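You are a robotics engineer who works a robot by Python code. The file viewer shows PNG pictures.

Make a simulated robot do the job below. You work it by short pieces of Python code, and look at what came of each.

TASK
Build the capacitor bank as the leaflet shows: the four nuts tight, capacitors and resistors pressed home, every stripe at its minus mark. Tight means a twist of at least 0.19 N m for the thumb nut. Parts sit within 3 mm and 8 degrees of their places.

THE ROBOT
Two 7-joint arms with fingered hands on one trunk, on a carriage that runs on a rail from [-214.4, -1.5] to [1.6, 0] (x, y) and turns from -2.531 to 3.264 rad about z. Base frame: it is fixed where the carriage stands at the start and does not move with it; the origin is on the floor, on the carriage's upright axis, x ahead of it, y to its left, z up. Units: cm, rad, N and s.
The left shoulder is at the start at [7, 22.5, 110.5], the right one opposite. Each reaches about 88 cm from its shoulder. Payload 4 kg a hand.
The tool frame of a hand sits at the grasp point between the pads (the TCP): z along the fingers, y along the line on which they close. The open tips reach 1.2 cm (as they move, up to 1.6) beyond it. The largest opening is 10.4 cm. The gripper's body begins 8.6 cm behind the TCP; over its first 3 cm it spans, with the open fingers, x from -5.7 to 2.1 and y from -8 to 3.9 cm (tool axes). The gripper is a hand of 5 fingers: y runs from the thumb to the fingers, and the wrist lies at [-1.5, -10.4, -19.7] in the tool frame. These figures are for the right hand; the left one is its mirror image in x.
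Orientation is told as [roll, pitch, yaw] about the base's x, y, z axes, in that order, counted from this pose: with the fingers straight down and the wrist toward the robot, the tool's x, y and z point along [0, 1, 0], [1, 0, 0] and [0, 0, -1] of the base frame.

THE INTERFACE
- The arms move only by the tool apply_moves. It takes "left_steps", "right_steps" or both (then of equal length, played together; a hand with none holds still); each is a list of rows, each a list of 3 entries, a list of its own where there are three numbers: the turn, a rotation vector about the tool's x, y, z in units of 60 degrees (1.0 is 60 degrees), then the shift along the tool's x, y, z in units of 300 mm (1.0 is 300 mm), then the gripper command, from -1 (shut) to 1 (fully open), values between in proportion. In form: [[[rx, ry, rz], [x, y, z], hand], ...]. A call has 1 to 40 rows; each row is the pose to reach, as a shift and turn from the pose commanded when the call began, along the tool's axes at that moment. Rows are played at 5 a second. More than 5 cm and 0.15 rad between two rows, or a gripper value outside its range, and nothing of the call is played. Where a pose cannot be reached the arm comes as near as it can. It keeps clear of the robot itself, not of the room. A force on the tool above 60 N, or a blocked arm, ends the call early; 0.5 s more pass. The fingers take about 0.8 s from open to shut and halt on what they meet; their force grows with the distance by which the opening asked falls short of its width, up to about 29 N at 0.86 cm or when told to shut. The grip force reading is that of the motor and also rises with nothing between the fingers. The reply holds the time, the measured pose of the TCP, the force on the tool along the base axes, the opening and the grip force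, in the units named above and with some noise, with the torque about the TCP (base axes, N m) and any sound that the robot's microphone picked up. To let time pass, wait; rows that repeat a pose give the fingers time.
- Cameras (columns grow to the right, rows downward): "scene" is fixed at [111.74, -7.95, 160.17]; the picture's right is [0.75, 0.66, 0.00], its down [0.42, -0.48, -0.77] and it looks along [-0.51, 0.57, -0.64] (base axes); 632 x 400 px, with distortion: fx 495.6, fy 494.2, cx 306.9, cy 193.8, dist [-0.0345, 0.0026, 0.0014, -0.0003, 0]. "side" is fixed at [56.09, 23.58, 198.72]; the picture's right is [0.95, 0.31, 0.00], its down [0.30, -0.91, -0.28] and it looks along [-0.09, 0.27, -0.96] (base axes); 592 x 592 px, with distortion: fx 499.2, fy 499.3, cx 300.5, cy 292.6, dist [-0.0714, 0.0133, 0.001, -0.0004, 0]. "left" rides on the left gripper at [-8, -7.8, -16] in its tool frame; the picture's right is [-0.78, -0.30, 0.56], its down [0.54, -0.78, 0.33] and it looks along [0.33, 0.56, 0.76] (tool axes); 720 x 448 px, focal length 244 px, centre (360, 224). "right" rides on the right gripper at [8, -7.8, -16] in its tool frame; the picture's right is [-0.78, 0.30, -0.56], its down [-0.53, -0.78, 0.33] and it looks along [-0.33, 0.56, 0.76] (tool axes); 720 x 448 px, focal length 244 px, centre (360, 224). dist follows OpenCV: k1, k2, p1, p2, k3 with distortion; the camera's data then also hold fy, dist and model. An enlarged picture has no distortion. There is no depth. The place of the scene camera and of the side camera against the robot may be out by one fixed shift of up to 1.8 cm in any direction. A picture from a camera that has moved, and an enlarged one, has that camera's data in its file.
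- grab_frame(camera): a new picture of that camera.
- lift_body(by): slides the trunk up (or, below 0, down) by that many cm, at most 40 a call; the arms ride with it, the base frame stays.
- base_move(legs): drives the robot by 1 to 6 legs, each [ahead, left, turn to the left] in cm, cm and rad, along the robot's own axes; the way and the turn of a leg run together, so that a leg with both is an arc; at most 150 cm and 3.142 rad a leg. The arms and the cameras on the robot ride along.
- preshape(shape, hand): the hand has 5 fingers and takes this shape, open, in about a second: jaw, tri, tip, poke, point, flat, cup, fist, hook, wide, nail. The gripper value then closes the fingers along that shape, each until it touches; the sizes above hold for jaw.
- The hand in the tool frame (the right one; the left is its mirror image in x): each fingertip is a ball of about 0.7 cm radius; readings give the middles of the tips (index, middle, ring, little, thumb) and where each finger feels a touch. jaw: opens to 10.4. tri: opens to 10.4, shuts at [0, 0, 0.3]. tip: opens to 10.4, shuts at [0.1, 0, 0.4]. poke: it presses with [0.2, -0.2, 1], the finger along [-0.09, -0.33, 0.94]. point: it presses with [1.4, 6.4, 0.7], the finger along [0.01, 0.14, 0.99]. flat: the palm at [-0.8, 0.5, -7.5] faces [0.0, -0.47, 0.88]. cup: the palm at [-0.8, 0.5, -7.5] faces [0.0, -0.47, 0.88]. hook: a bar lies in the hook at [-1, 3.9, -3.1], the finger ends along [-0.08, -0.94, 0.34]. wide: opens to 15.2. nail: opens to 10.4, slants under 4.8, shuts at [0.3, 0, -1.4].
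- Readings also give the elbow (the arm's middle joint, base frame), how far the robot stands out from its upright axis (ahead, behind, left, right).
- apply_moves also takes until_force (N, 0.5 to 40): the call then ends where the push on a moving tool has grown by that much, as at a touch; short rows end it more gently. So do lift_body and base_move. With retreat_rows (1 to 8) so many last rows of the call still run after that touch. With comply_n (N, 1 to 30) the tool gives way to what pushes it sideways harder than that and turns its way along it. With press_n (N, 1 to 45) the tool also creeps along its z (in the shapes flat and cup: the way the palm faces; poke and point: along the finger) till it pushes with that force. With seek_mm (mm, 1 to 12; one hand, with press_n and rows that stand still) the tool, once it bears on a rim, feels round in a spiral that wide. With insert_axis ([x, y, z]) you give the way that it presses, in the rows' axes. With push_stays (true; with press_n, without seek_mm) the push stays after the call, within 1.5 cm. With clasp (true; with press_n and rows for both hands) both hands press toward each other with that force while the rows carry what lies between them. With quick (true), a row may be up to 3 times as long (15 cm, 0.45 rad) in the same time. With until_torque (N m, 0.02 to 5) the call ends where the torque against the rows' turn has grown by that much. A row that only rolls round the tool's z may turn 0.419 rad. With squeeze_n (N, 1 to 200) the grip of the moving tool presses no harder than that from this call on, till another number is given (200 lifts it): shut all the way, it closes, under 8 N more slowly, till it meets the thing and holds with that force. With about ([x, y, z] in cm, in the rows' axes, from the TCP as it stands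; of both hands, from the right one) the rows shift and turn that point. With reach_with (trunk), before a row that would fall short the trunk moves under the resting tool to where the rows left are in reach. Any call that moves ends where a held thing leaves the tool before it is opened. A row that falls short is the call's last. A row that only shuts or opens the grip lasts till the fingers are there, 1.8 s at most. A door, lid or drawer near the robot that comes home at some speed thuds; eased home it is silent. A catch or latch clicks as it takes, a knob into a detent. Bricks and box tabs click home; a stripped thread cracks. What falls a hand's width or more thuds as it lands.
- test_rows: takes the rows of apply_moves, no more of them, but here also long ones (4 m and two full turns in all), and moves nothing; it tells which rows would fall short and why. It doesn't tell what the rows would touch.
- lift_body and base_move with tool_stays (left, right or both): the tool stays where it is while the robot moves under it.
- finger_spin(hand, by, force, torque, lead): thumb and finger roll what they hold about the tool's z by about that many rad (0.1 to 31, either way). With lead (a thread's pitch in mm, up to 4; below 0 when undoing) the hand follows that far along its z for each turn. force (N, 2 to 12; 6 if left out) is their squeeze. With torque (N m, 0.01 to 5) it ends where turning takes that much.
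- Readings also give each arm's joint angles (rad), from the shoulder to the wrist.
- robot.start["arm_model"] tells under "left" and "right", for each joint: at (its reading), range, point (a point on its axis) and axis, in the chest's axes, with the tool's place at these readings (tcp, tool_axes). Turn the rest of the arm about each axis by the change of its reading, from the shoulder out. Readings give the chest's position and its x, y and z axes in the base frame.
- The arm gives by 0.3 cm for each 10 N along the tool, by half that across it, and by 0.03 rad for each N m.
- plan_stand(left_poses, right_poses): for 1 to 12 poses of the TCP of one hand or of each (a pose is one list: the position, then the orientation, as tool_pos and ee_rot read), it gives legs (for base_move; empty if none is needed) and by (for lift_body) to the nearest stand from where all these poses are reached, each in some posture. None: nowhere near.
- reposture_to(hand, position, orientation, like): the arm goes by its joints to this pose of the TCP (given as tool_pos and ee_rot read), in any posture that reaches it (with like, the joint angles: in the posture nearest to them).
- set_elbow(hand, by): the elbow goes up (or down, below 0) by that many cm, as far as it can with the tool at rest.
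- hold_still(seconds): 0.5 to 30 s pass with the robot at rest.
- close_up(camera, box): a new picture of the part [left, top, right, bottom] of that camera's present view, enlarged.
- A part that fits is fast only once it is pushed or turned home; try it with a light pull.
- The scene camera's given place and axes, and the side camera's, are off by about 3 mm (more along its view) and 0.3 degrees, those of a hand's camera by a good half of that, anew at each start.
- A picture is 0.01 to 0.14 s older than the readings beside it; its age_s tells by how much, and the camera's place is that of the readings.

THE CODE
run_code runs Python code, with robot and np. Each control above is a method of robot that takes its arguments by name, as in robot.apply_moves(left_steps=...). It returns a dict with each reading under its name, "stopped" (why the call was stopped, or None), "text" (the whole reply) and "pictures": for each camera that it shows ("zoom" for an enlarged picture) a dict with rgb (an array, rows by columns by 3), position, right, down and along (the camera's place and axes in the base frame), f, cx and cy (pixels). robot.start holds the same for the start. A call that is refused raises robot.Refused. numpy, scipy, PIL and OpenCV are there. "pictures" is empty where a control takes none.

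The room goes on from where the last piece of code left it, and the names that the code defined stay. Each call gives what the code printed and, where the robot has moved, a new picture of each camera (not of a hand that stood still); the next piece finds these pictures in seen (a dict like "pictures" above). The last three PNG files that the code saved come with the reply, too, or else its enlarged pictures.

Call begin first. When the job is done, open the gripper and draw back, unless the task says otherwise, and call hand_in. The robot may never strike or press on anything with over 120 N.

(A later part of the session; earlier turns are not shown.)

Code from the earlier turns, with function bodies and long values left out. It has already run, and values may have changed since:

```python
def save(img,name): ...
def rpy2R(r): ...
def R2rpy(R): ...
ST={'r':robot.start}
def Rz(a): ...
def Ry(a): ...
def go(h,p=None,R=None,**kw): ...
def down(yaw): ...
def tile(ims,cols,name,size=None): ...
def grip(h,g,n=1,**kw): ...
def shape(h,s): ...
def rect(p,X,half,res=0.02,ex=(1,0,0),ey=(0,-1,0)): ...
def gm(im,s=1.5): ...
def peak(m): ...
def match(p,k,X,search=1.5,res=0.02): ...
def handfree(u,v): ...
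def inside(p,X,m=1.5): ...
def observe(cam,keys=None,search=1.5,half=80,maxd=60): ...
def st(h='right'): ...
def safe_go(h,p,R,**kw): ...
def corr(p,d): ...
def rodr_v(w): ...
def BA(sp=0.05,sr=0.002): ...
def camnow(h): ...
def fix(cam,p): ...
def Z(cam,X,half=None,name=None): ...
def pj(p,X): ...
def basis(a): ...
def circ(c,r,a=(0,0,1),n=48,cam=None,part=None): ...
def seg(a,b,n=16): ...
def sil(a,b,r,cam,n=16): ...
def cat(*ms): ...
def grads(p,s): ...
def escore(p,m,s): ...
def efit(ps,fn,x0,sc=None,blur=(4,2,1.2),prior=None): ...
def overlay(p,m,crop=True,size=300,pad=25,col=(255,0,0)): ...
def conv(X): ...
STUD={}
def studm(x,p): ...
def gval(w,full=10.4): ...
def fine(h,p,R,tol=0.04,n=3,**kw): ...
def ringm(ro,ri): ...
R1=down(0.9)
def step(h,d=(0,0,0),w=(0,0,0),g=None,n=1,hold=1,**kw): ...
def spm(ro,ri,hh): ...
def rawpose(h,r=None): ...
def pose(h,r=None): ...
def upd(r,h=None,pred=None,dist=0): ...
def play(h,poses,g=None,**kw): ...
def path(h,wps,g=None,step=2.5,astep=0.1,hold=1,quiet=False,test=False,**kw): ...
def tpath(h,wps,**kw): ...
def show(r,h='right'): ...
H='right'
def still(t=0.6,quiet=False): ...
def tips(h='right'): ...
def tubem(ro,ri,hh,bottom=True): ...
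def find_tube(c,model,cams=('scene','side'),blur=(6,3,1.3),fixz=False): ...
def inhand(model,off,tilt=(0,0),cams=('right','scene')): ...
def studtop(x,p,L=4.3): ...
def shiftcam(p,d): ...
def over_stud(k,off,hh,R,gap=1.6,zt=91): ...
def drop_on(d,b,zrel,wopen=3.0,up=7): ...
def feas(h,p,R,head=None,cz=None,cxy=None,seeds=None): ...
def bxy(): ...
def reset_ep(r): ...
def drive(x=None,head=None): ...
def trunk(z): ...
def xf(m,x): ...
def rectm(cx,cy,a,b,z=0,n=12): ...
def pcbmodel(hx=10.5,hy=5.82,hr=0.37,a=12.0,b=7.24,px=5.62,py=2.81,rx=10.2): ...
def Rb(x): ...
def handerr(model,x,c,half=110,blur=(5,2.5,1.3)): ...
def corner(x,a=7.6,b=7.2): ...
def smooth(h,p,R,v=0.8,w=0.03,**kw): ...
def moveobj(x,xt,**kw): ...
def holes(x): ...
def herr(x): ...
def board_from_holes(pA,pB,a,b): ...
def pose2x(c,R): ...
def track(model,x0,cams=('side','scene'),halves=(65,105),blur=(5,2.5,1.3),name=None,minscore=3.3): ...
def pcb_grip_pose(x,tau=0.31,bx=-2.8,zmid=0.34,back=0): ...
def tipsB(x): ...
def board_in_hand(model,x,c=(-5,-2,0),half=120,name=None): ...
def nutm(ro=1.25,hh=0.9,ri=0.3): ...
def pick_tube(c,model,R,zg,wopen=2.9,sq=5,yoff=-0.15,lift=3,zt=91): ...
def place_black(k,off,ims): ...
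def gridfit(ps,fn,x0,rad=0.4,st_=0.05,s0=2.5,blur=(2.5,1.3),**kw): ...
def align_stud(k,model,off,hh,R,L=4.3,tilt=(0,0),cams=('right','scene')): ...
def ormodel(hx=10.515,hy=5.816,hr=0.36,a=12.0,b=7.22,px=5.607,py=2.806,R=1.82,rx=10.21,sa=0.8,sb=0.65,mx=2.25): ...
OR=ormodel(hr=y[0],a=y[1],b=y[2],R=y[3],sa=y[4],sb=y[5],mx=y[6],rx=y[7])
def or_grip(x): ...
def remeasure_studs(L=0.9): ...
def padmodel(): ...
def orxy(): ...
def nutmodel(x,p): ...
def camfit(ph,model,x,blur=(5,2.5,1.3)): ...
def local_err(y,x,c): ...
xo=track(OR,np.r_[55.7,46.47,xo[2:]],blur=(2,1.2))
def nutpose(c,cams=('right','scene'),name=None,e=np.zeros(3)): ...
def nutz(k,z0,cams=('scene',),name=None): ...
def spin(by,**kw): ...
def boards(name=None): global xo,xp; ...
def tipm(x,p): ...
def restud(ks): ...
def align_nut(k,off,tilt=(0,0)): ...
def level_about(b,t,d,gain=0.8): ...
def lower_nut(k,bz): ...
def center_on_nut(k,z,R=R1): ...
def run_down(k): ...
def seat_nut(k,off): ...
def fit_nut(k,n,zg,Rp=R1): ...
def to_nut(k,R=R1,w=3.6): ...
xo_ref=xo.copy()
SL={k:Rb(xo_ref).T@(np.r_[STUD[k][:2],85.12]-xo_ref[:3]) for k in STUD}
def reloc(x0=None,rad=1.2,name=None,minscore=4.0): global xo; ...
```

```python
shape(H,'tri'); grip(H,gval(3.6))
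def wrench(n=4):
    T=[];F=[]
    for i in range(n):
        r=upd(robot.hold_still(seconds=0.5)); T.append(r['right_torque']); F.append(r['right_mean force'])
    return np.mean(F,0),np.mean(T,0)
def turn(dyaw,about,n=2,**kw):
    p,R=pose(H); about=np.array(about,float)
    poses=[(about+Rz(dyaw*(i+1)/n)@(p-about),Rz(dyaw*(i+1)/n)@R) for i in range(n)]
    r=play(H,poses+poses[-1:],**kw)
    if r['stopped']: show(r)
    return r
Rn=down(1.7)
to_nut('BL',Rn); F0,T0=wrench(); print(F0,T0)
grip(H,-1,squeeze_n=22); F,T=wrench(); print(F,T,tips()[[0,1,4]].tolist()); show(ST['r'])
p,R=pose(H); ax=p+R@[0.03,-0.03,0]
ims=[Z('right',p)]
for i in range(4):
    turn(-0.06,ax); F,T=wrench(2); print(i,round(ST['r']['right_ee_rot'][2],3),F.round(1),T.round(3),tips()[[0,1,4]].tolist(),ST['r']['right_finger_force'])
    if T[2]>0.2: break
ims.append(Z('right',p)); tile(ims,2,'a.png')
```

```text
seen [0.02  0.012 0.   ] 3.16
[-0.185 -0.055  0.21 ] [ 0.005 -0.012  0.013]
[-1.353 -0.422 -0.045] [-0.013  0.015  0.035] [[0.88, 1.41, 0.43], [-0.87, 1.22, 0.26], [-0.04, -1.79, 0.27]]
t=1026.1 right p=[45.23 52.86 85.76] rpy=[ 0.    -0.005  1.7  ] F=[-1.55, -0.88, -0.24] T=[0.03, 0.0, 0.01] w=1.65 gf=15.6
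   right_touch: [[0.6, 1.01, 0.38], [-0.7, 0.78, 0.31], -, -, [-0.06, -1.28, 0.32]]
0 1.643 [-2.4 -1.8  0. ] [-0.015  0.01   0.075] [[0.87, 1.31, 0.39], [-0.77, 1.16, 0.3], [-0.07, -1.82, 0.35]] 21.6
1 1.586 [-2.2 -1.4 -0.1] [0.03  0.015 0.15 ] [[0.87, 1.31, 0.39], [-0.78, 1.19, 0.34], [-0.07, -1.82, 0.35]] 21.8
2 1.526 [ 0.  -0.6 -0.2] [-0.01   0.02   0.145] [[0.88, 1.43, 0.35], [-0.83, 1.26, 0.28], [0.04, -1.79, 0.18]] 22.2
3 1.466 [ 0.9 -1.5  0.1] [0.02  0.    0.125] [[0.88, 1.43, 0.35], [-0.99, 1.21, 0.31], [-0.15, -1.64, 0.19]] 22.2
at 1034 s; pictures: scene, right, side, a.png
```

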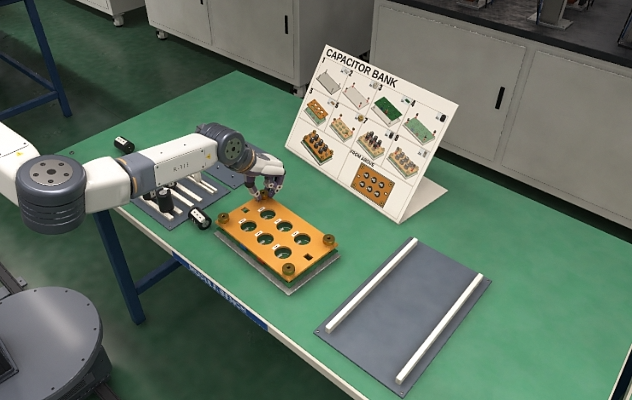

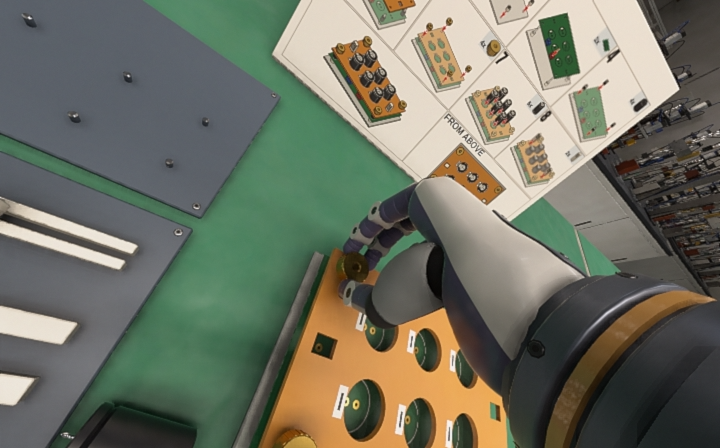

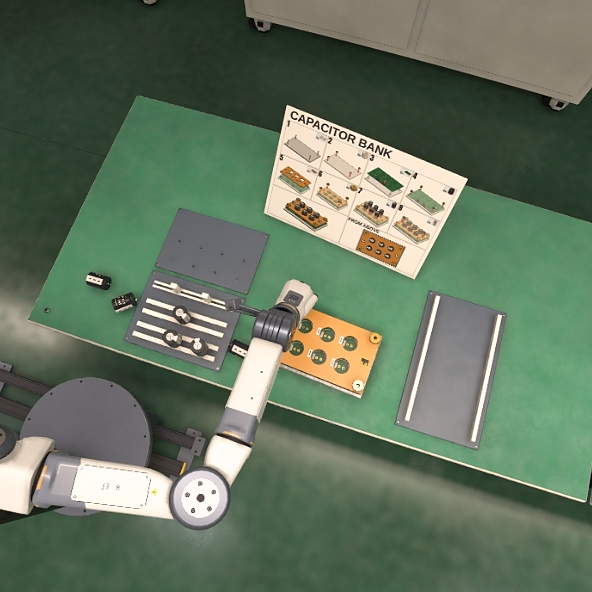

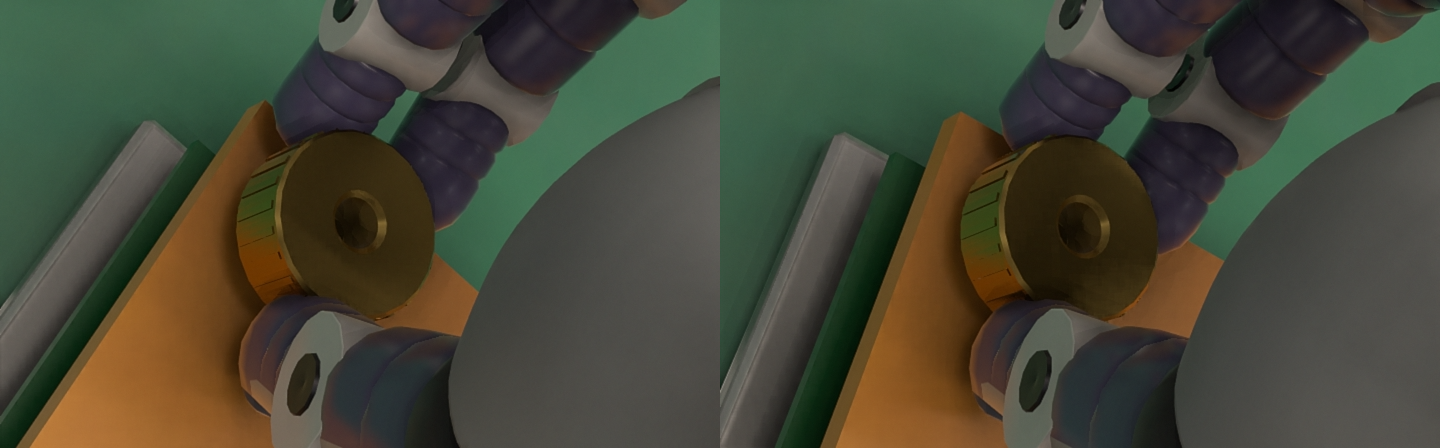

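```python
def orxy():
    q=Z('side',xo[:3],60); y,s=efit([q],lambda y,p:xf(OR,[y[0],y[1],84.1,0,0,y[2]]),[xo[0],xo[1],xo[5]],sc=[.08,.08,.008],blur=(5,2.5,1.2)); return y,s
ims=[Z('right',p,35)]
for i in range(8):
    turn(-0.08,ax); F,T=wrench(3); y,s=orxy(); print(i,round(ST['r']['right_ee_rot'][2],3),F.round(1),T.round(3),tips()[[0,1,4]].tolist(),ST['r']['right_finger_force'],y.round(3))
    ims.append(Z('right',p,35))
    if T[2]>0.27 or abs(y[2]-xo[5])>0.05 or np.linalg.norm(F)>8: break
tile(ims,3,'a.png',size=0.6)
```

```text
0 1.386 [ 1.9 -3.1 -0. ] [ 0.007 -0.003  0.103] [[0.73, 1.36, 0.35], [-0.83, 1.06, 0.48], [-0.15, -1.64, 0.19]] 22.2 [55.33  46.285 -0.064]
1 1.307 [ 1.6 -2.5  0.2] [-0.01  -0.007  0.163] [[0.73, 1.36, 0.35], [-1.07, 1.0, 0.34], [-0.2, -1.64, 0.2]] 22.2 [55.33  46.288 -0.064]
2 1.226 [ 3.3 -2.2 -0.1] [ 0.053 -0.003  0.157] [[0.73, 1.36, 0.35], [-0.94, 1.06, 0.29], [-0.18, -1.65, 0.23]] 21.9 [55.333 46.286 -0.065]
3 1.147 [ 4.2 -3.2  0.3] [0.037 0.01  0.16 ] [[0.82, 1.51, 0.43], [-0.94, 1.06, 0.29], [-0.18, -1.65, 0.23]] 21.7 [55.336 46.289 -0.065]
4 1.066 [ 3.3 -2.6  0.6] [ 0.047 -0.007  0.157] [[0.82, 1.51, 0.43], [-1.06, 1.01, 0.28], [-0.18, -1.65, 0.23]] 22.2 [55.332 46.288 -0.065]
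5 0.986 [ 1.9 -3.4  0.2] [ 0.03  -0.003  0.207] [[0.82, 1.51, 0.43], [-0.98, 1.0, 0.43], [-0.18, -1.65, 0.23]] 22.0 [55.331 46.288 -0.065]
6 0.911 [ 3.4 -2.8 -0. ] [ 0.047 -0.027  0.183] [[0.82, 1.51, 0.43], [-1.01, 1.12, 0.45], [-0.18, -1.65, 0.23]] 22.2 [55.333 46.288 -0.065]
7 0.829 [ 2.9 -2.9 -0. ] [ 0.06  -0.043  0.197] [[0.82, 1.51, 0.43], [-1.01, 1.12, 0.45], [-0.18, -1.65, 0.23]] 21.8 [55.332 46.289 -0.065]
at 1052 s; pictures: scene, right, side, a.png
```

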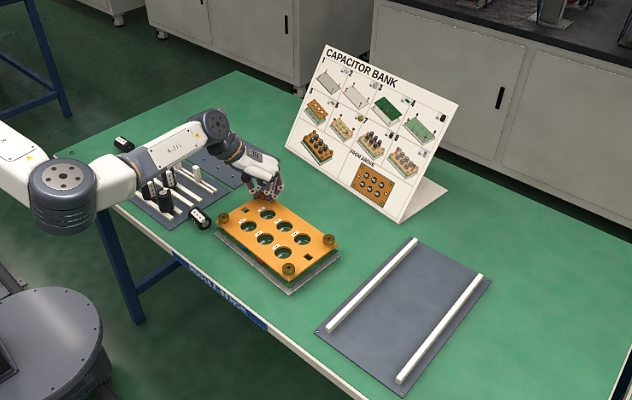

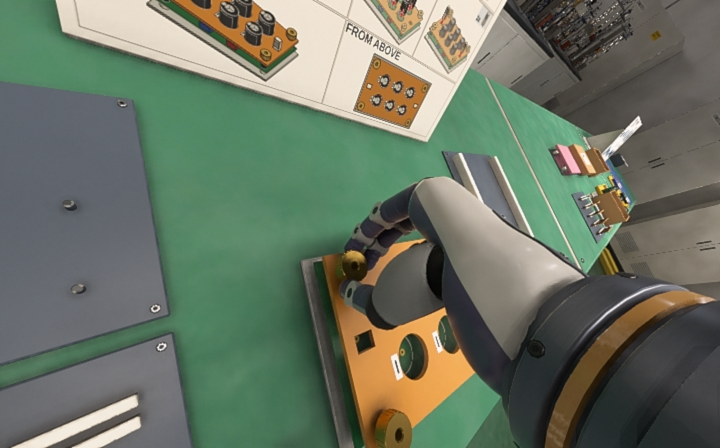

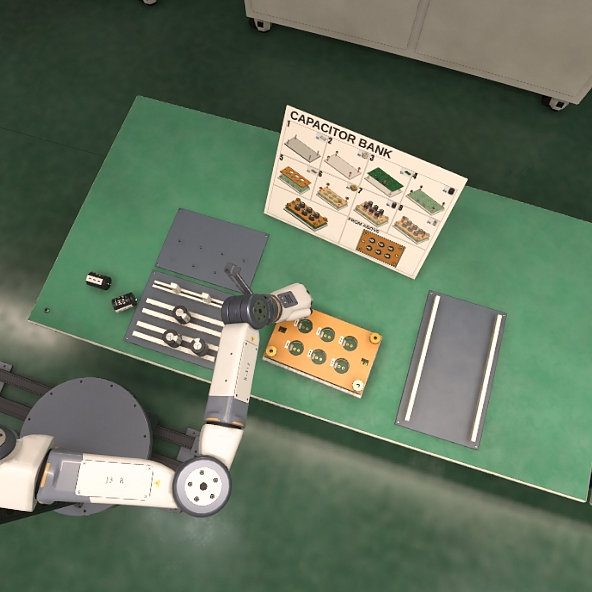

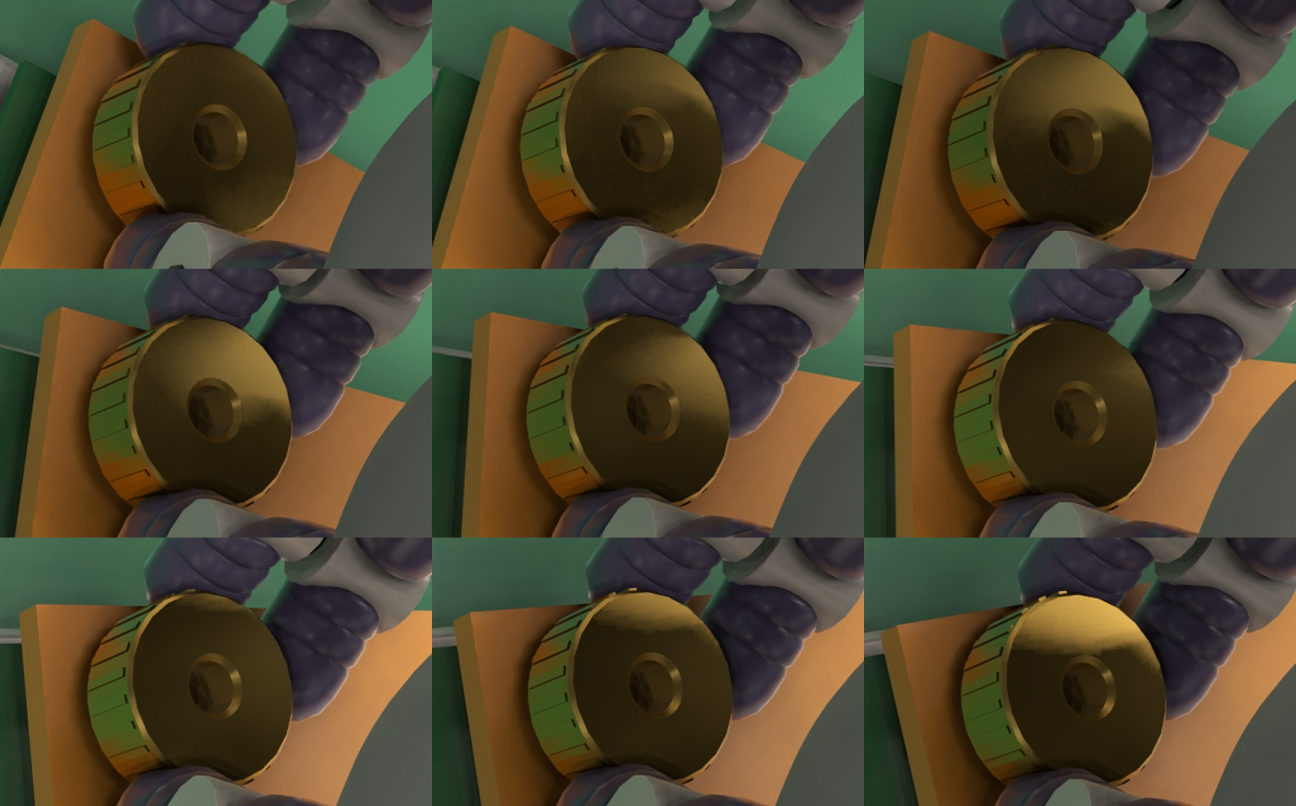

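```python
def tighten(k,target=0.265,y0=1.7,ymin=0.55,sq=24,strokes=3,first=True):
    hist=[]
    for s_ in range(strokes):
        if first and s_==0: to_nut(k,down(y0))
        else:
            grip(H,gval(3.7),n=3); p,R=pose(H); S=np.r_[STUD[k][:2],85.75]; Rn=down(y0); t=S-Rn@[0.05,-0.03,0]
            r=go(H,t,Rn,quiet=True,astep=0.12); assert not r['stopped']
            x,s,_=find_tube(S,nutmodel,('right',),blur=(8,3,1.5),fixz=True); assert np.linalg.norm(x-S)<0.4; step(H,x-S)
        grip(H,-1,squeeze_n=sq); F,T=wrench(2); Tz=[]
        while R2rpy(pose(H)[1])[2]>ymin:
            p,R=pose(H); ax=p+R@[0.0,-0.05,0]; sh=np.r_[np.clip(F[:2]*0.02,-0.08,0.08),0]; dy=-0.1
            poses=[(ax+Rz(dy*f)@(p-ax)+sh*f,Rz(dy*f)@R) for f in(0.5,1,1)]; r=play(H,poses); 
            if r['stopped']: show(r); raise RuntimeError('stop')
            F,T=wrench(4); Tz.append(T[2]); hist.append(round(float(T[2]),3))
            if 'sound' in r['text'] or 'crack' in r['text']: show(r); raise RuntimeError('sound')
            if np.linalg.norm(F)>9 or abs(tips()[4][0])>0.8: print(hist,F,tips()); raise RuntimeError('grip')
            if len(Tz)>=3 and np.mean(Tz[-2:])>=target:
                F,T=wrench(10); print(k,'holding twist',T.round(3),F.round(1))
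                if T[2]>=target-0.015: print(hist); y,s=orxy(); print(y); return T[2]
        y,s=orxy(); print('stroke',hist,y.round(3)); hist=[]
        if abs(y[2]-xo[5])>0.02 or np.linalg.norm(y[:2]-xo[:2])>0.15: raise RuntimeError('assembly moved')
TQ={}
TQ['BL']=tighten('BL',first=False)
```

```text
[0.122, 0.198, 0.207, 0.09] [-3.022  9.553  0.033] [[ 0.72  0.48  0.25]
 [-1.28  0.58  0.21]
 [-2.52 -0.52 -6.45]
 [-3.67 -0.64 -7.05]
 [ 1.26  0.29 -0.22]]
Traceback (most recent call last):
  File "code96", line 24, in <module>
    TQ['BL']=tighten('BL',first=False)
             ~~~~~~~^^^^^^^^^^^^^^^^^^
  File "code96", line 17, in tighten
    if np.linalg.norm(F)>9 or abs(tips()[4][0])>0.8: print(hist,F,tips()); raise RuntimeError('grip')
                                                                           ^^^^^^^^^^^^^^^^^^^^^^^^^^
RuntimeError: grip
at 1071 s; pictures: scene, right, side, 1101_zoom.png
```

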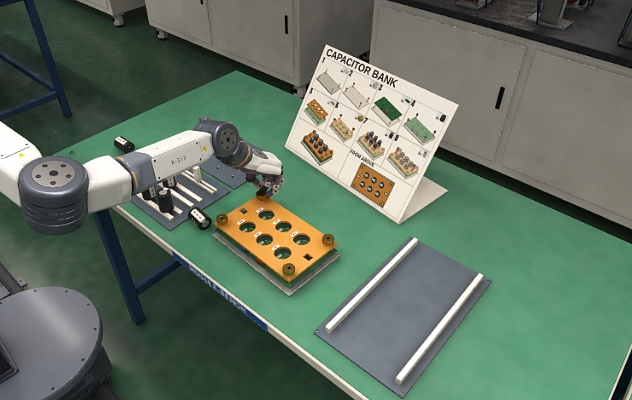

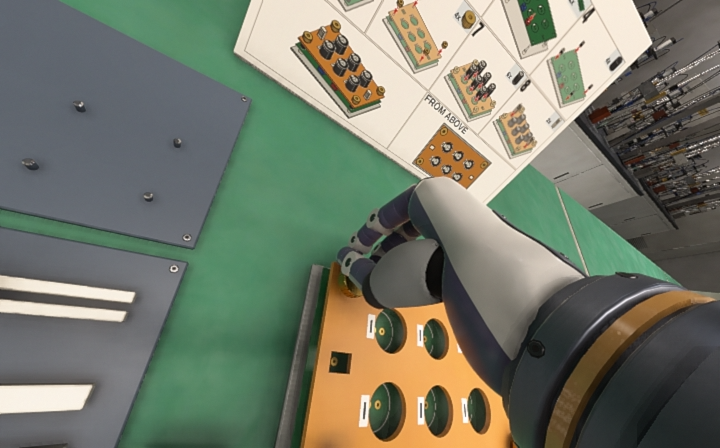

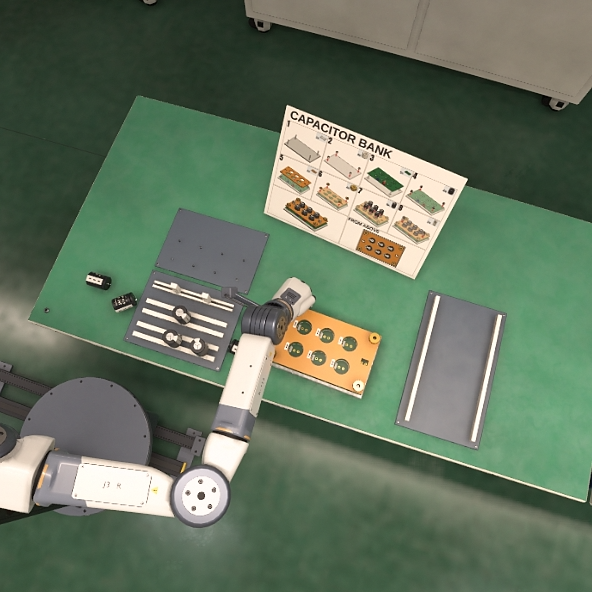

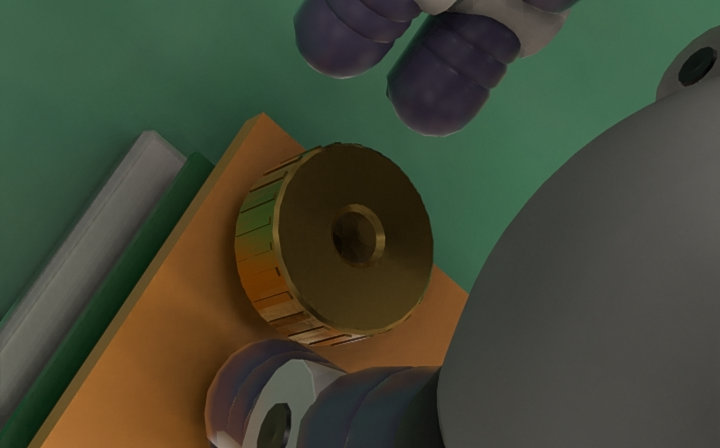

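```python
grip(H,gval(4.5),n=3); show(ST['r']); step(H,[0,0,6],n=6); tpath(H,[([30,60,95],R1)],quiet=True)
reloc(rad=1.8,name='a.png'); 
for k in STUD: nutz(k,85.75)
```

```text
t=1073.0 right p=[44.86 52.92 85.88] rpy=[ 0.013 -0.005  1.295] F=[-0.06, 2.76, -0.12] T=[0.0, 0.0, 0.03] w=4.52 gf=0.0
holder [55.286 46.005 -0.041] 5.38
FL nut top [44.589 40.582 85.781] 4.67
BL nut top [45.011 52.214 85.724] 4.71
BR nut top [66.033 51.389 85.719] 4.7
FR nut top [65.581 39.767 85.764] 4.65
at 1077 s; pictures: scene, right, side, a.png
```

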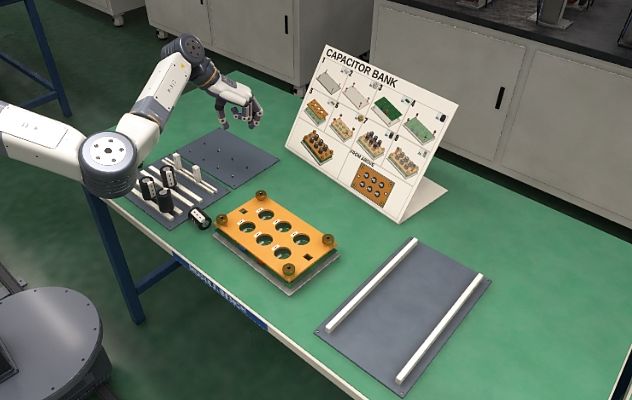

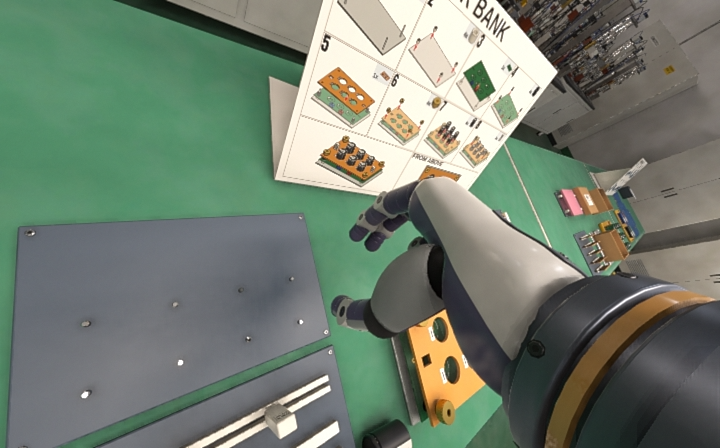

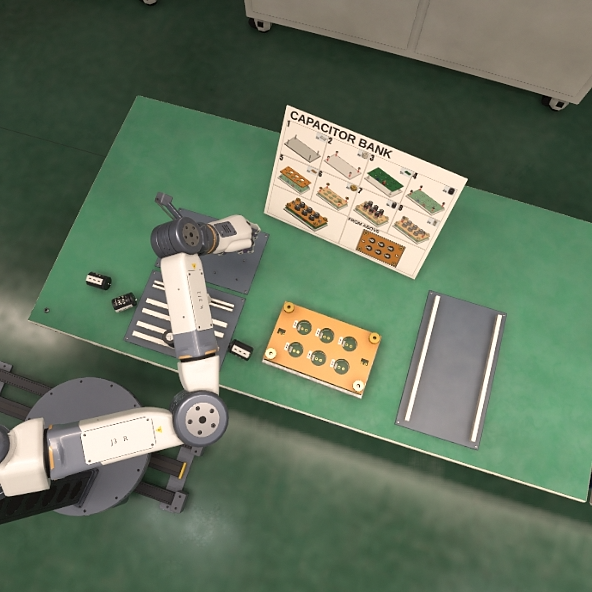

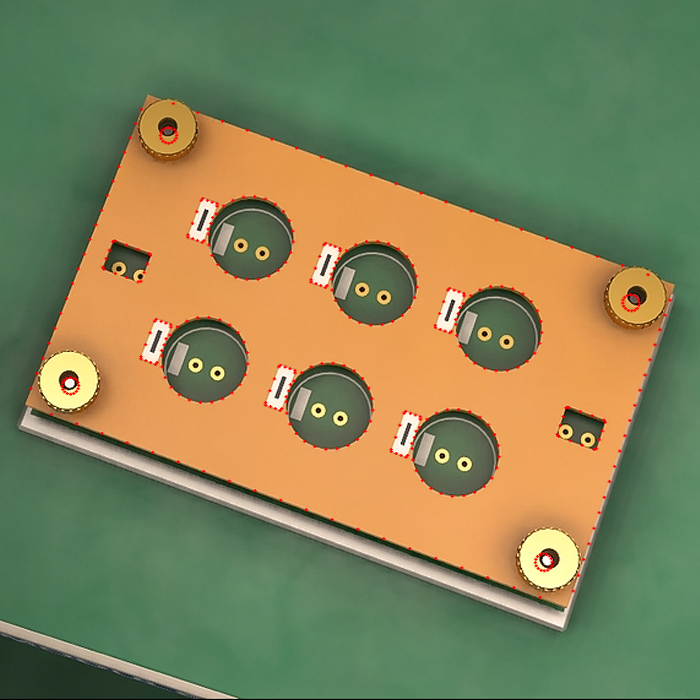

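```python
def grip_nut(k,yaw,sq,hover=True):
    S=np.r_[STUD[k][:2],85.75]; R=rpy2R([0,-0.05,yaw]); t=S+[0,0,-0.47]-R@[0.0,-0.1,0.35]; p,Rr=pose(H)
    if hover:
        r=tpath(H,[([p[0],p[1],max(p[2],91)],Rr),([t[0],t[1],91],R),(t+[0,0,1.8],R)],g=gval(3.7),quiet=True); assert not r['stopped']
    else:
        grip(H,gval(3.7),n=3); step(H,[0,0,0.8],n=2); r=tpath(H,[(t+[0,0,1.8],R)],quiet=True,astep=0.12); assert not r['stopped']
    x,s,ims=find_tube(S,nutmodel,('right',),blur=(8,3,1.5),fixz=True); assert np.linalg.norm(x-S)<0.4
    r=go(H,t+(x-S),R,step=0.3,quiet=True,until_force=3)
    if r['stopped']: step(H,[0,0,0.05])
    grip(H,-1,squeeze_n=sq); F,T=wrench(2); print(k,'grip: seen',(x-S).round(2),'F',F.round(1),'z',ST['r']['right_tool_pos'][2],tips()[[0,1,4]].tolist())
def tighten(k,target=0.255,y0=1.7,ymin=0.6,sq=21,strokes=4,hover=True):
    for s_ in range(strokes):
        grip_nut(k,y0,sq,hover and s_==0); Tz=[]; p,R=pose(H); ax=p+R@[0.0,-0.1,0.35]
        while R2rpy(pose(H)[1])[2]>ymin:
            r=turn(-0.1,ax)
            if r['stopped']: raise RuntimeError('stop')
            F,T=wrench(3); Tz.append(T[2]); th=tips()[4]; print('  ',round(T[2],3),F.round(1),th.tolist(),ST['r']['right_finger_force'])
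            if 'sound' in r['text'] or 'crack' in r['text']: show(r); raise RuntimeError('sound')
            if np.linalg.norm(F)>7 or abs(th[0])>0.5 or th[2]<0.05 or th[1]>-1.3: print('regrip'); break
            if len(Tz)>=3 and np.mean(Tz[-2:])>=target:
                F,T=wrench(10); print(k,'holding twist',T.round(3),F.round(1))
                if T[2]>=target-0.012: return T[2]
        y,s=orxy(); print('stroke',y.round(3))
        if abs(y[2]-xo[5])>0.01 or np.linalg.norm(y[:2]-xo[:2])>0.15: grip(H,gval(4.2),n=3); raise RuntimeError('assembly moved')
TQ['BL']=tighten('BL',strokes=1); Z('right',pose(H)[0],35,'a.png');
```

```text
BL grip: seen [0.07 0.01 0.  ] F [0.3 1.7 0. ] z 85.59 [[0.82, 1.25, 0.4], [-0.89, 1.13, 0.4], [0.04, -1.92, 0.22]]
   0.04 [-0.8 -0.3  0.2] [-0.09, -1.94, 0.21] 15.1
   0.15 [-2.4  1.5 -0.1] [-0.11, -1.98, 0.17] 21.2
   0.16 [-3.7  1.6  0.1] [0.71, -1.72, 0.18] 20.7
regrip
stroke [55.288 46.002 -0.041]
at 1092 s; pictures: scene, right, side, a.png
```

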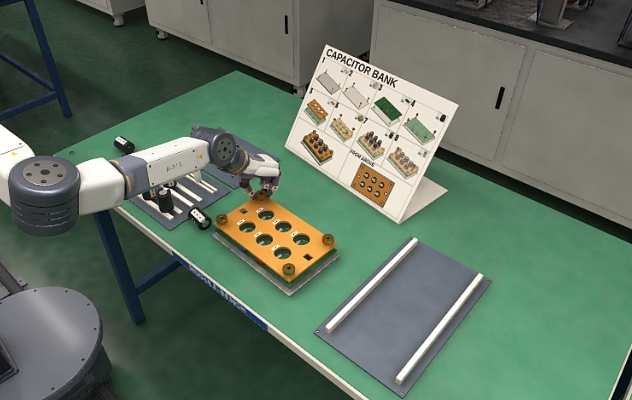

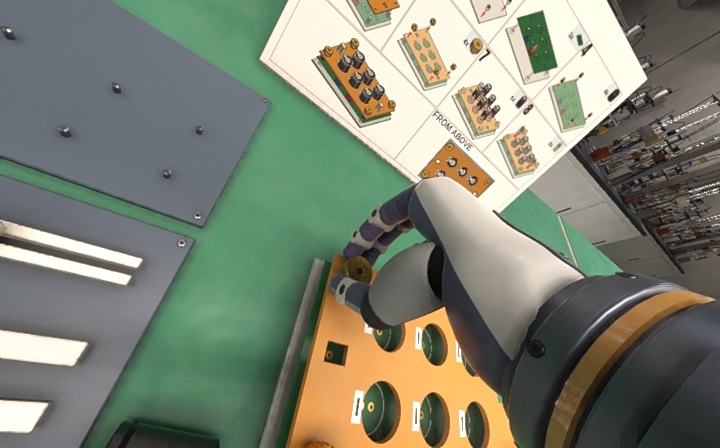

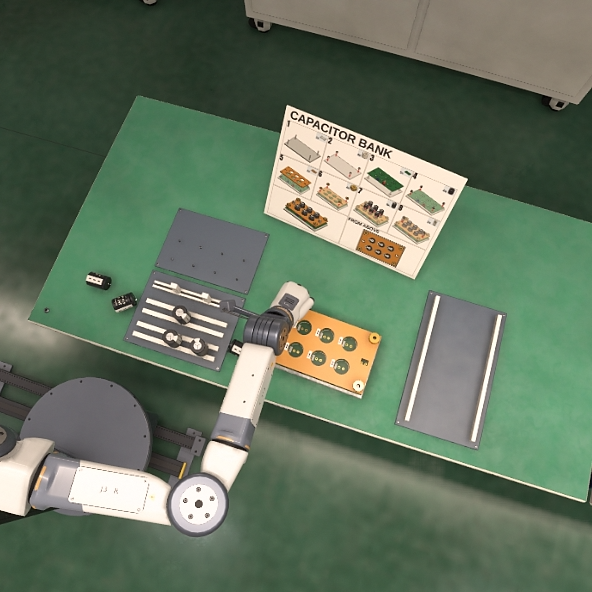

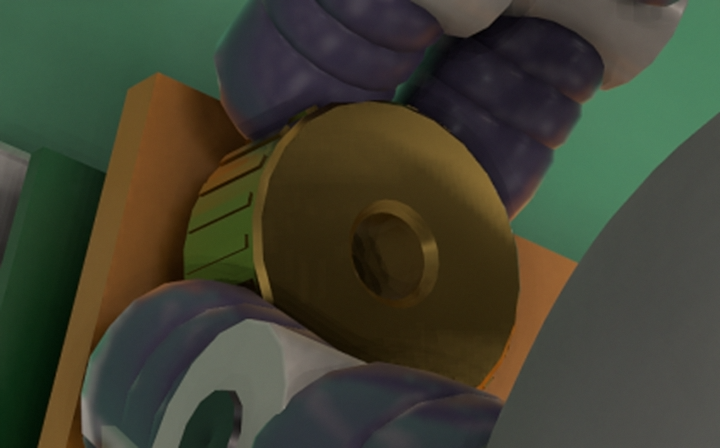

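```python
def nut_in_tool(z=85.73,g=(0.1,-0.1),name=None):
    p,R=pose(H); c=p+R@[g[0],g[1],0]; c[2]=z; ph=Z('right',c,45)
    x,s=gridfit([ph],lambda y,q:nutmodel([y[0],y[1],z],q),c[:2],rad=0.45,st_=0.075,s0=4,blur=(3,1.5))
    c=np.r_[x,z]
    if name: save(overlay(ph,nutmodel(c,ph),size=400,pad=80),name)
    return c,R.T@(c-[0,0,0.45]-p),s
NX=np.array([0.17,-0.1])
def grip_nut(k,yaw,sq,hover=True):
    S=np.r_[STUD[k][:2],85.75]; R=rpy2R([0,-0.04,yaw]); t=S+[0,0,-0.47]-R@[*NX,0.35]; p,Rr=pose(H)
    if hover:
        r=tpath(H,[([p[0],p[1],max(p[2],91)],Rr),([t[0],t[1],91],R),(t+[0,0,1.8],R)],g=gval(3.9),quiet=True); assert not r['stopped']
    else:
        grip(H,gval(3.9),n=3); step(H,[0,0,0.8],n=2); r=tpath(H,[(t+[0,0,1.8],R)],quiet=True,astep=0.12); assert not r['stopped']
    x,s,ims=find_tube(S,nutmodel,('right',),blur=(8,3,1.5),fixz=True); assert np.linalg.norm(x-S)<0.4
    r=go(H,t+(x-S),R,step=0.3,quiet=True,until_force=3)
    c,o,s=nut_in_tool(); step(H,pose(H)[1]@np.r_[o[:2]-NX,0]*[1,1,0])
    grip(H,-1,n=3,squeeze_n=sq); F,T=wrench(3); c,o,s=nut_in_tool(); print(k,'grip: nut at',o.round(2),round(s,1),'F',F.round(1),'z',ST['r']['right_tool_pos'][2],tips()[[0,1,4]].tolist(),ST['r']['right_finger_force'])
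    return c,o,F
def tighten(k,target=0.25,y0=1.7,ymin=0.6,sq=26,strokes=4,hover=True):
    for s_ in range(strokes):
        c,o,F=grip_nut(k,y0,sq,hover and s_==0); Tz=[]
        while R2rpy(pose(H)[1])[2]>ymin:
            p,R=pose(H); dx=np.clip(0.7*(o[0]-NX[0]),-0.08,0.08); Ft=R.T@F
            if abs(Ft[0])>5 and dx*Ft[0]<0: dx=0
            sh=R@[dx,np.clip(0.012*Ft[1],-0.05,0.05),0]*[1,1,0]; dy=-0.08
            r=play(H,[(c+Rz(dy*f)@(p-c)+sh*f,Rz(dy*f)@R) for f in(0.5,1,1)])
            if r['stopped']: show(r); raise RuntimeError('stop')
            F,T=wrench(3); c,o,s=nut_in_tool(name='a.png'); Tn=T[2]-np.cross((c-pose(H)[0])/100,F)[2]; Tz.append(Tn); th=tips()[4]
            print('  ',round(Tn,3),'Ftool',(pose(H)[1].T@F).round(1),'nut',o[:2].round(2),'thumb',th.tolist(),ST['r']['right_finger_force'])
            if 'sound' in r['text'] or 'crack' in r['text']: show(r); raise RuntimeError('sound')
            if np.linalg.norm(F)>7.5 or abs(th[0]-o[0])>0.7 or th[0]>0.45 or th[2]<0.03 or th[1]>-1.25: print('regrip'); break
            if len(Tz)>=3 and np.mean(Tz[-2:])>=target:
                F,T=wrench(10); Tn=T[2]-np.cross((c-pose(H)[0])/100,F)[2]; print(k,'holding twist',round(Tn,3),F.round(1))
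                if Tn>=target-0.012: return Tn
        y,s=orxy(); print('stroke',y.round(3))
        if abs(y[2]-xo[5])>0.01 or np.linalg.norm(y[:2]-xo[:2])>0.15: grip(H,gval(4.2),n=3); raise RuntimeError('assembly moved')
TQ['BL']=tighten('BL',strokes=1,hover=False)
```

```text
BL grip: nut at [ 0.64 -0.08  0.18] 2.9 F [ 5.1 -0.3 -0. ] z 85.58 [[0.79, 1.47, 0.4], [-0.84, 0.43, 0.08], [-0.01, -1.3, 0.18]] 26.0
   -0.071 Ftool [-8.3  1.9  0.1] nut [ 0.39 -0.2 ] thumb [-0.6, 0.1, -0.23] 25.6
regrip
stroke [55.166 45.877 -0.024]
Traceback (most recent call last):
  File "code99", line 38, in <module>
    TQ['BL']=tighten('BL',strokes=1,hover=False)
             ~~~~~~~^^^^^^^^^^^^^^^^^^^^^^^^^^^^
  File "code99", line 37, in tighten
    if abs(y[2]-xo[5])>0.01 or np.linalg.norm(y[:2]-xo[:2])>0.15: grip(H,gval(4.2),n=3); raise RuntimeError('assembly moved')
                                                                                         ^^^^^^^^^^^^^^^^^^^^^^^^^^^^^^^^^^^^
RuntimeError: assembly moved
at 1106 s; pictures: scene, right, side, a.png
```

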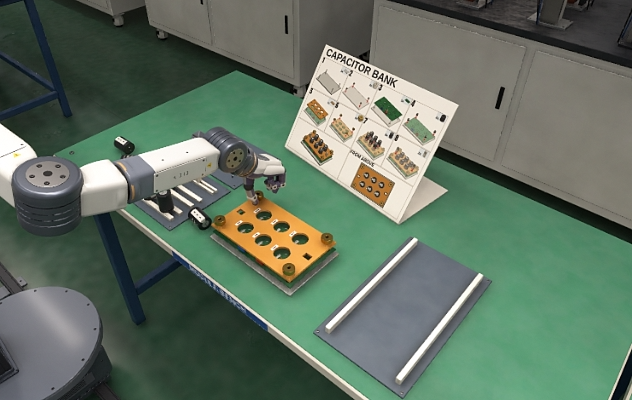

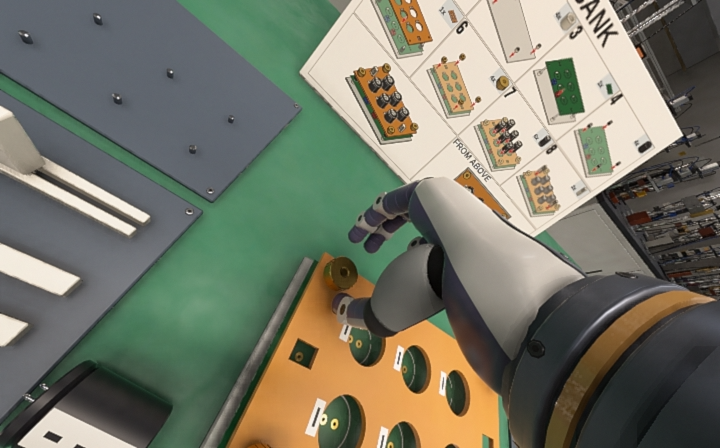

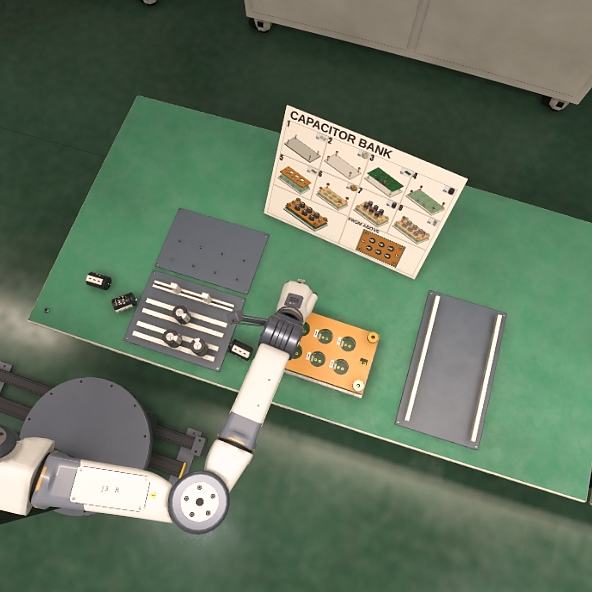

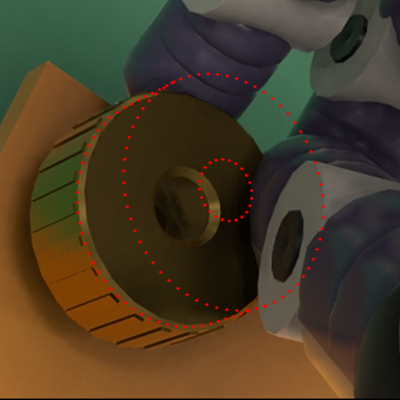

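```python
import inspect
step(H,[0,0,6],n=6)
tpath(H,[([30,60,97],R1)])
print(reloc())
print(xo, STUD)
```

```text
t=1109.9 right p=[30.04 60.02 97.06] rpy=[ 0.    -0.002  0.904] F=[-0.8, -0.7, -1.1] T=[-0.02, -0.01, -0.01] w=4.19 gf=0.0
holder [55.08  45.749 -0.012] 5.51
None
[55.067 45.762 84.1    0.     0.    -0.012] {'FL': array([44.547, 40.017, 85.164, 80.653]), 'BL': array([44.634, 51.661, 85.109, 80.593]), 'BR': array([65.671, 51.45 , 85.113, 80.602]), 'FR': array([65.558, 39.82 , 85.118, 80.639])}
at 1110 s; pictures: scene, right, side, 1183_zoom.png
```

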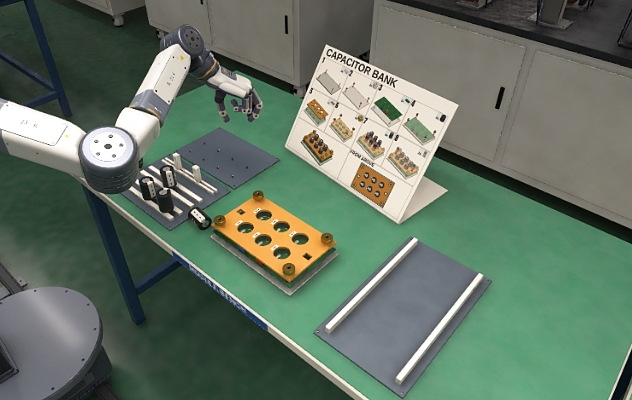

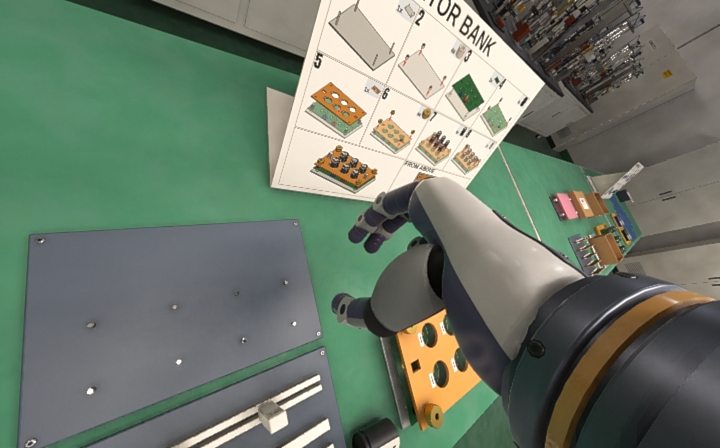

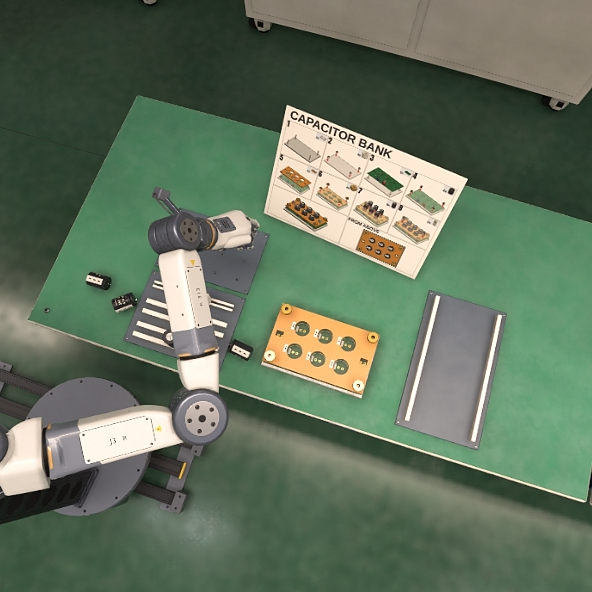

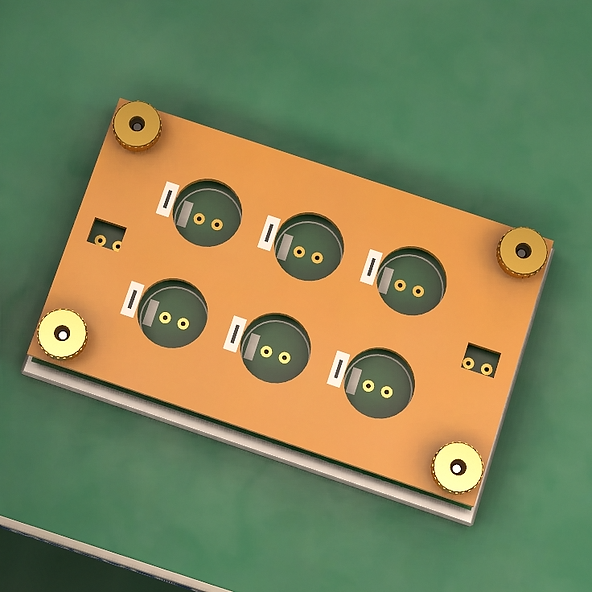

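```python
print(TQ)
F0,T0=wrench(12); print('free air',F0.round(2),T0.round(4))
NX=np.array([0.05,-0.03])
to_nut('FL',down(1.7),w=3.9)
c,o,s=nut_in_tool(name='a.png'); print(c,o,s)
step(H,pose(H)[1]@np.r_[o[:2]-NX,0]*[1,1,0])
c,o,s=nut_in_tool(name='a.png'); print(c,o,s); print(tips()); st()
```

```text
{'BL': None}
free air [ 0.01  0.   -0.01] [0.002 0.002 0.002]
seen [0.02  0.024 0.   ] 3.25
[44.565 40.043 85.73 ] [ 0.033 -0.027  0.49 ] 3.389340380111624
[44.573 40.064 85.73 ] [ 0.019 -0.005  0.494] 3.406156034381924
[[ 0.89  2.67  0.41]
 [-0.89  2.71  0.33]
 [-2.49 -0.64 -5.62]
 [-3.61 -0.79 -6.23]
 [-0.01 -2.81  0.27]]
   q [0.501, 1.712, -1.03, 1.735, 1.84, -0.405, -0.323] elbow [45.05, 2.3, 121.89] chest [-11.93, -0.09, 118.6]
at 1122 s; pictures: scene, right, side, a.png
```

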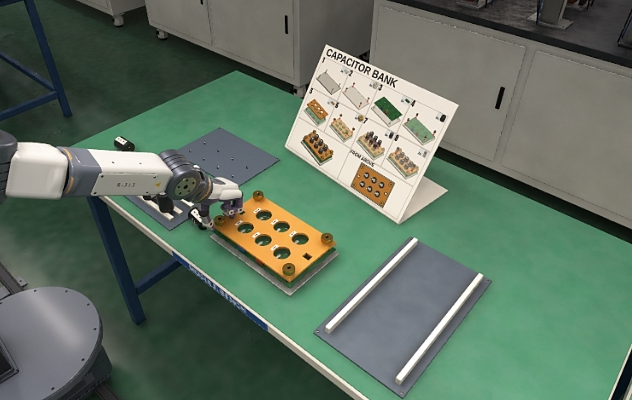

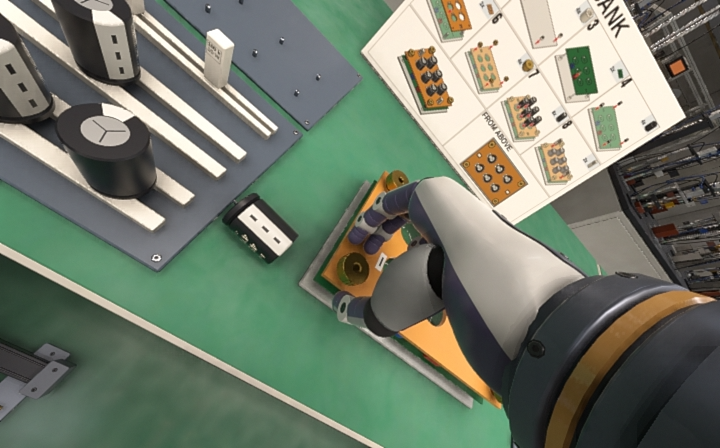

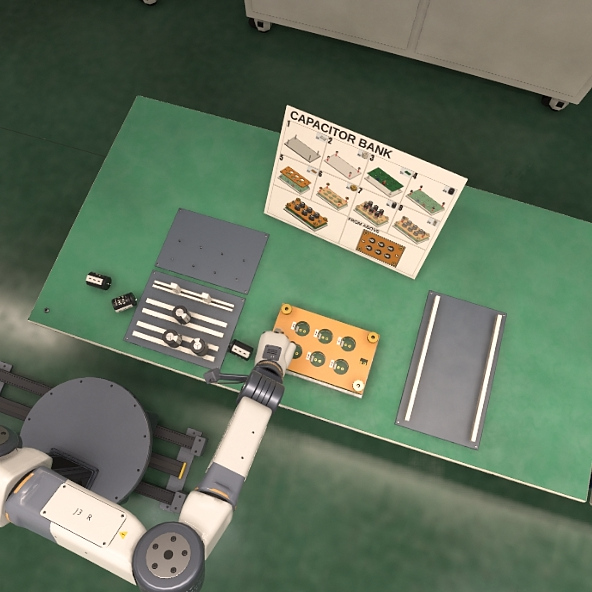

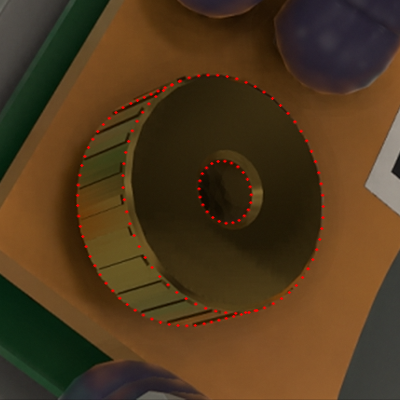

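```python
def rep(tag='',n=3,img=None):
    F,T=wrench(n); c,o,s=nut_in_tool(name=img); p,R=pose(H); Tn=T[2]-np.cross((c-p)/100,F)[2]; t=tips()
    print(tag,'yaw %.2f Tn %.3f'%(R2rpy(R)[2],Tn),'Ft',(R.T@F).round(1),'nut',o[:2].round(2),'s %.1f'%s,'idx',t[0].tolist(),'mid',t[1].tolist(),'th',t[4].tolist(),ST['r']['right_finger_force'])
    return Tn,R.T@F,c,o,t
for sq in (7,14,22):
    grip(H,-1,n=3,squeeze_n=sq); Tn,Ft,c,o,t=rep('sq%d'%sq,img='a.png')
```

```text
sq7 yaw 1.70 Tn -0.013 Ft [-1.   0.6  0.1] nut [ 0.04 -0.01] s 2.9 idx [0.87, 1.4, 0.46] mid [-0.89, 1.46, 0.51] th [0.03, -1.91, 0.36] 7.1
sq14 yaw 1.70 Tn 0.007 Ft [-0.9 -0.2 -0.3] nut [0.04 0.01] s 2.9 idx [0.77, 1.4, 0.4] mid [-0.88, 1.17, 0.4] th [0.0, -1.85, 0.32] 14.2
sq22 yaw 1.70 Tn 0.010 Ft [-3.1 -0.3 -0.3] nut [0.15 0.01] s 2.8 idx [0.9, 1.41, 0.52] mid [-0.77, 1.26, 0.43] th [0.0, -1.85, 0.32] 22.5
at 1130 s; pictures: scene, right, side, a.png
```

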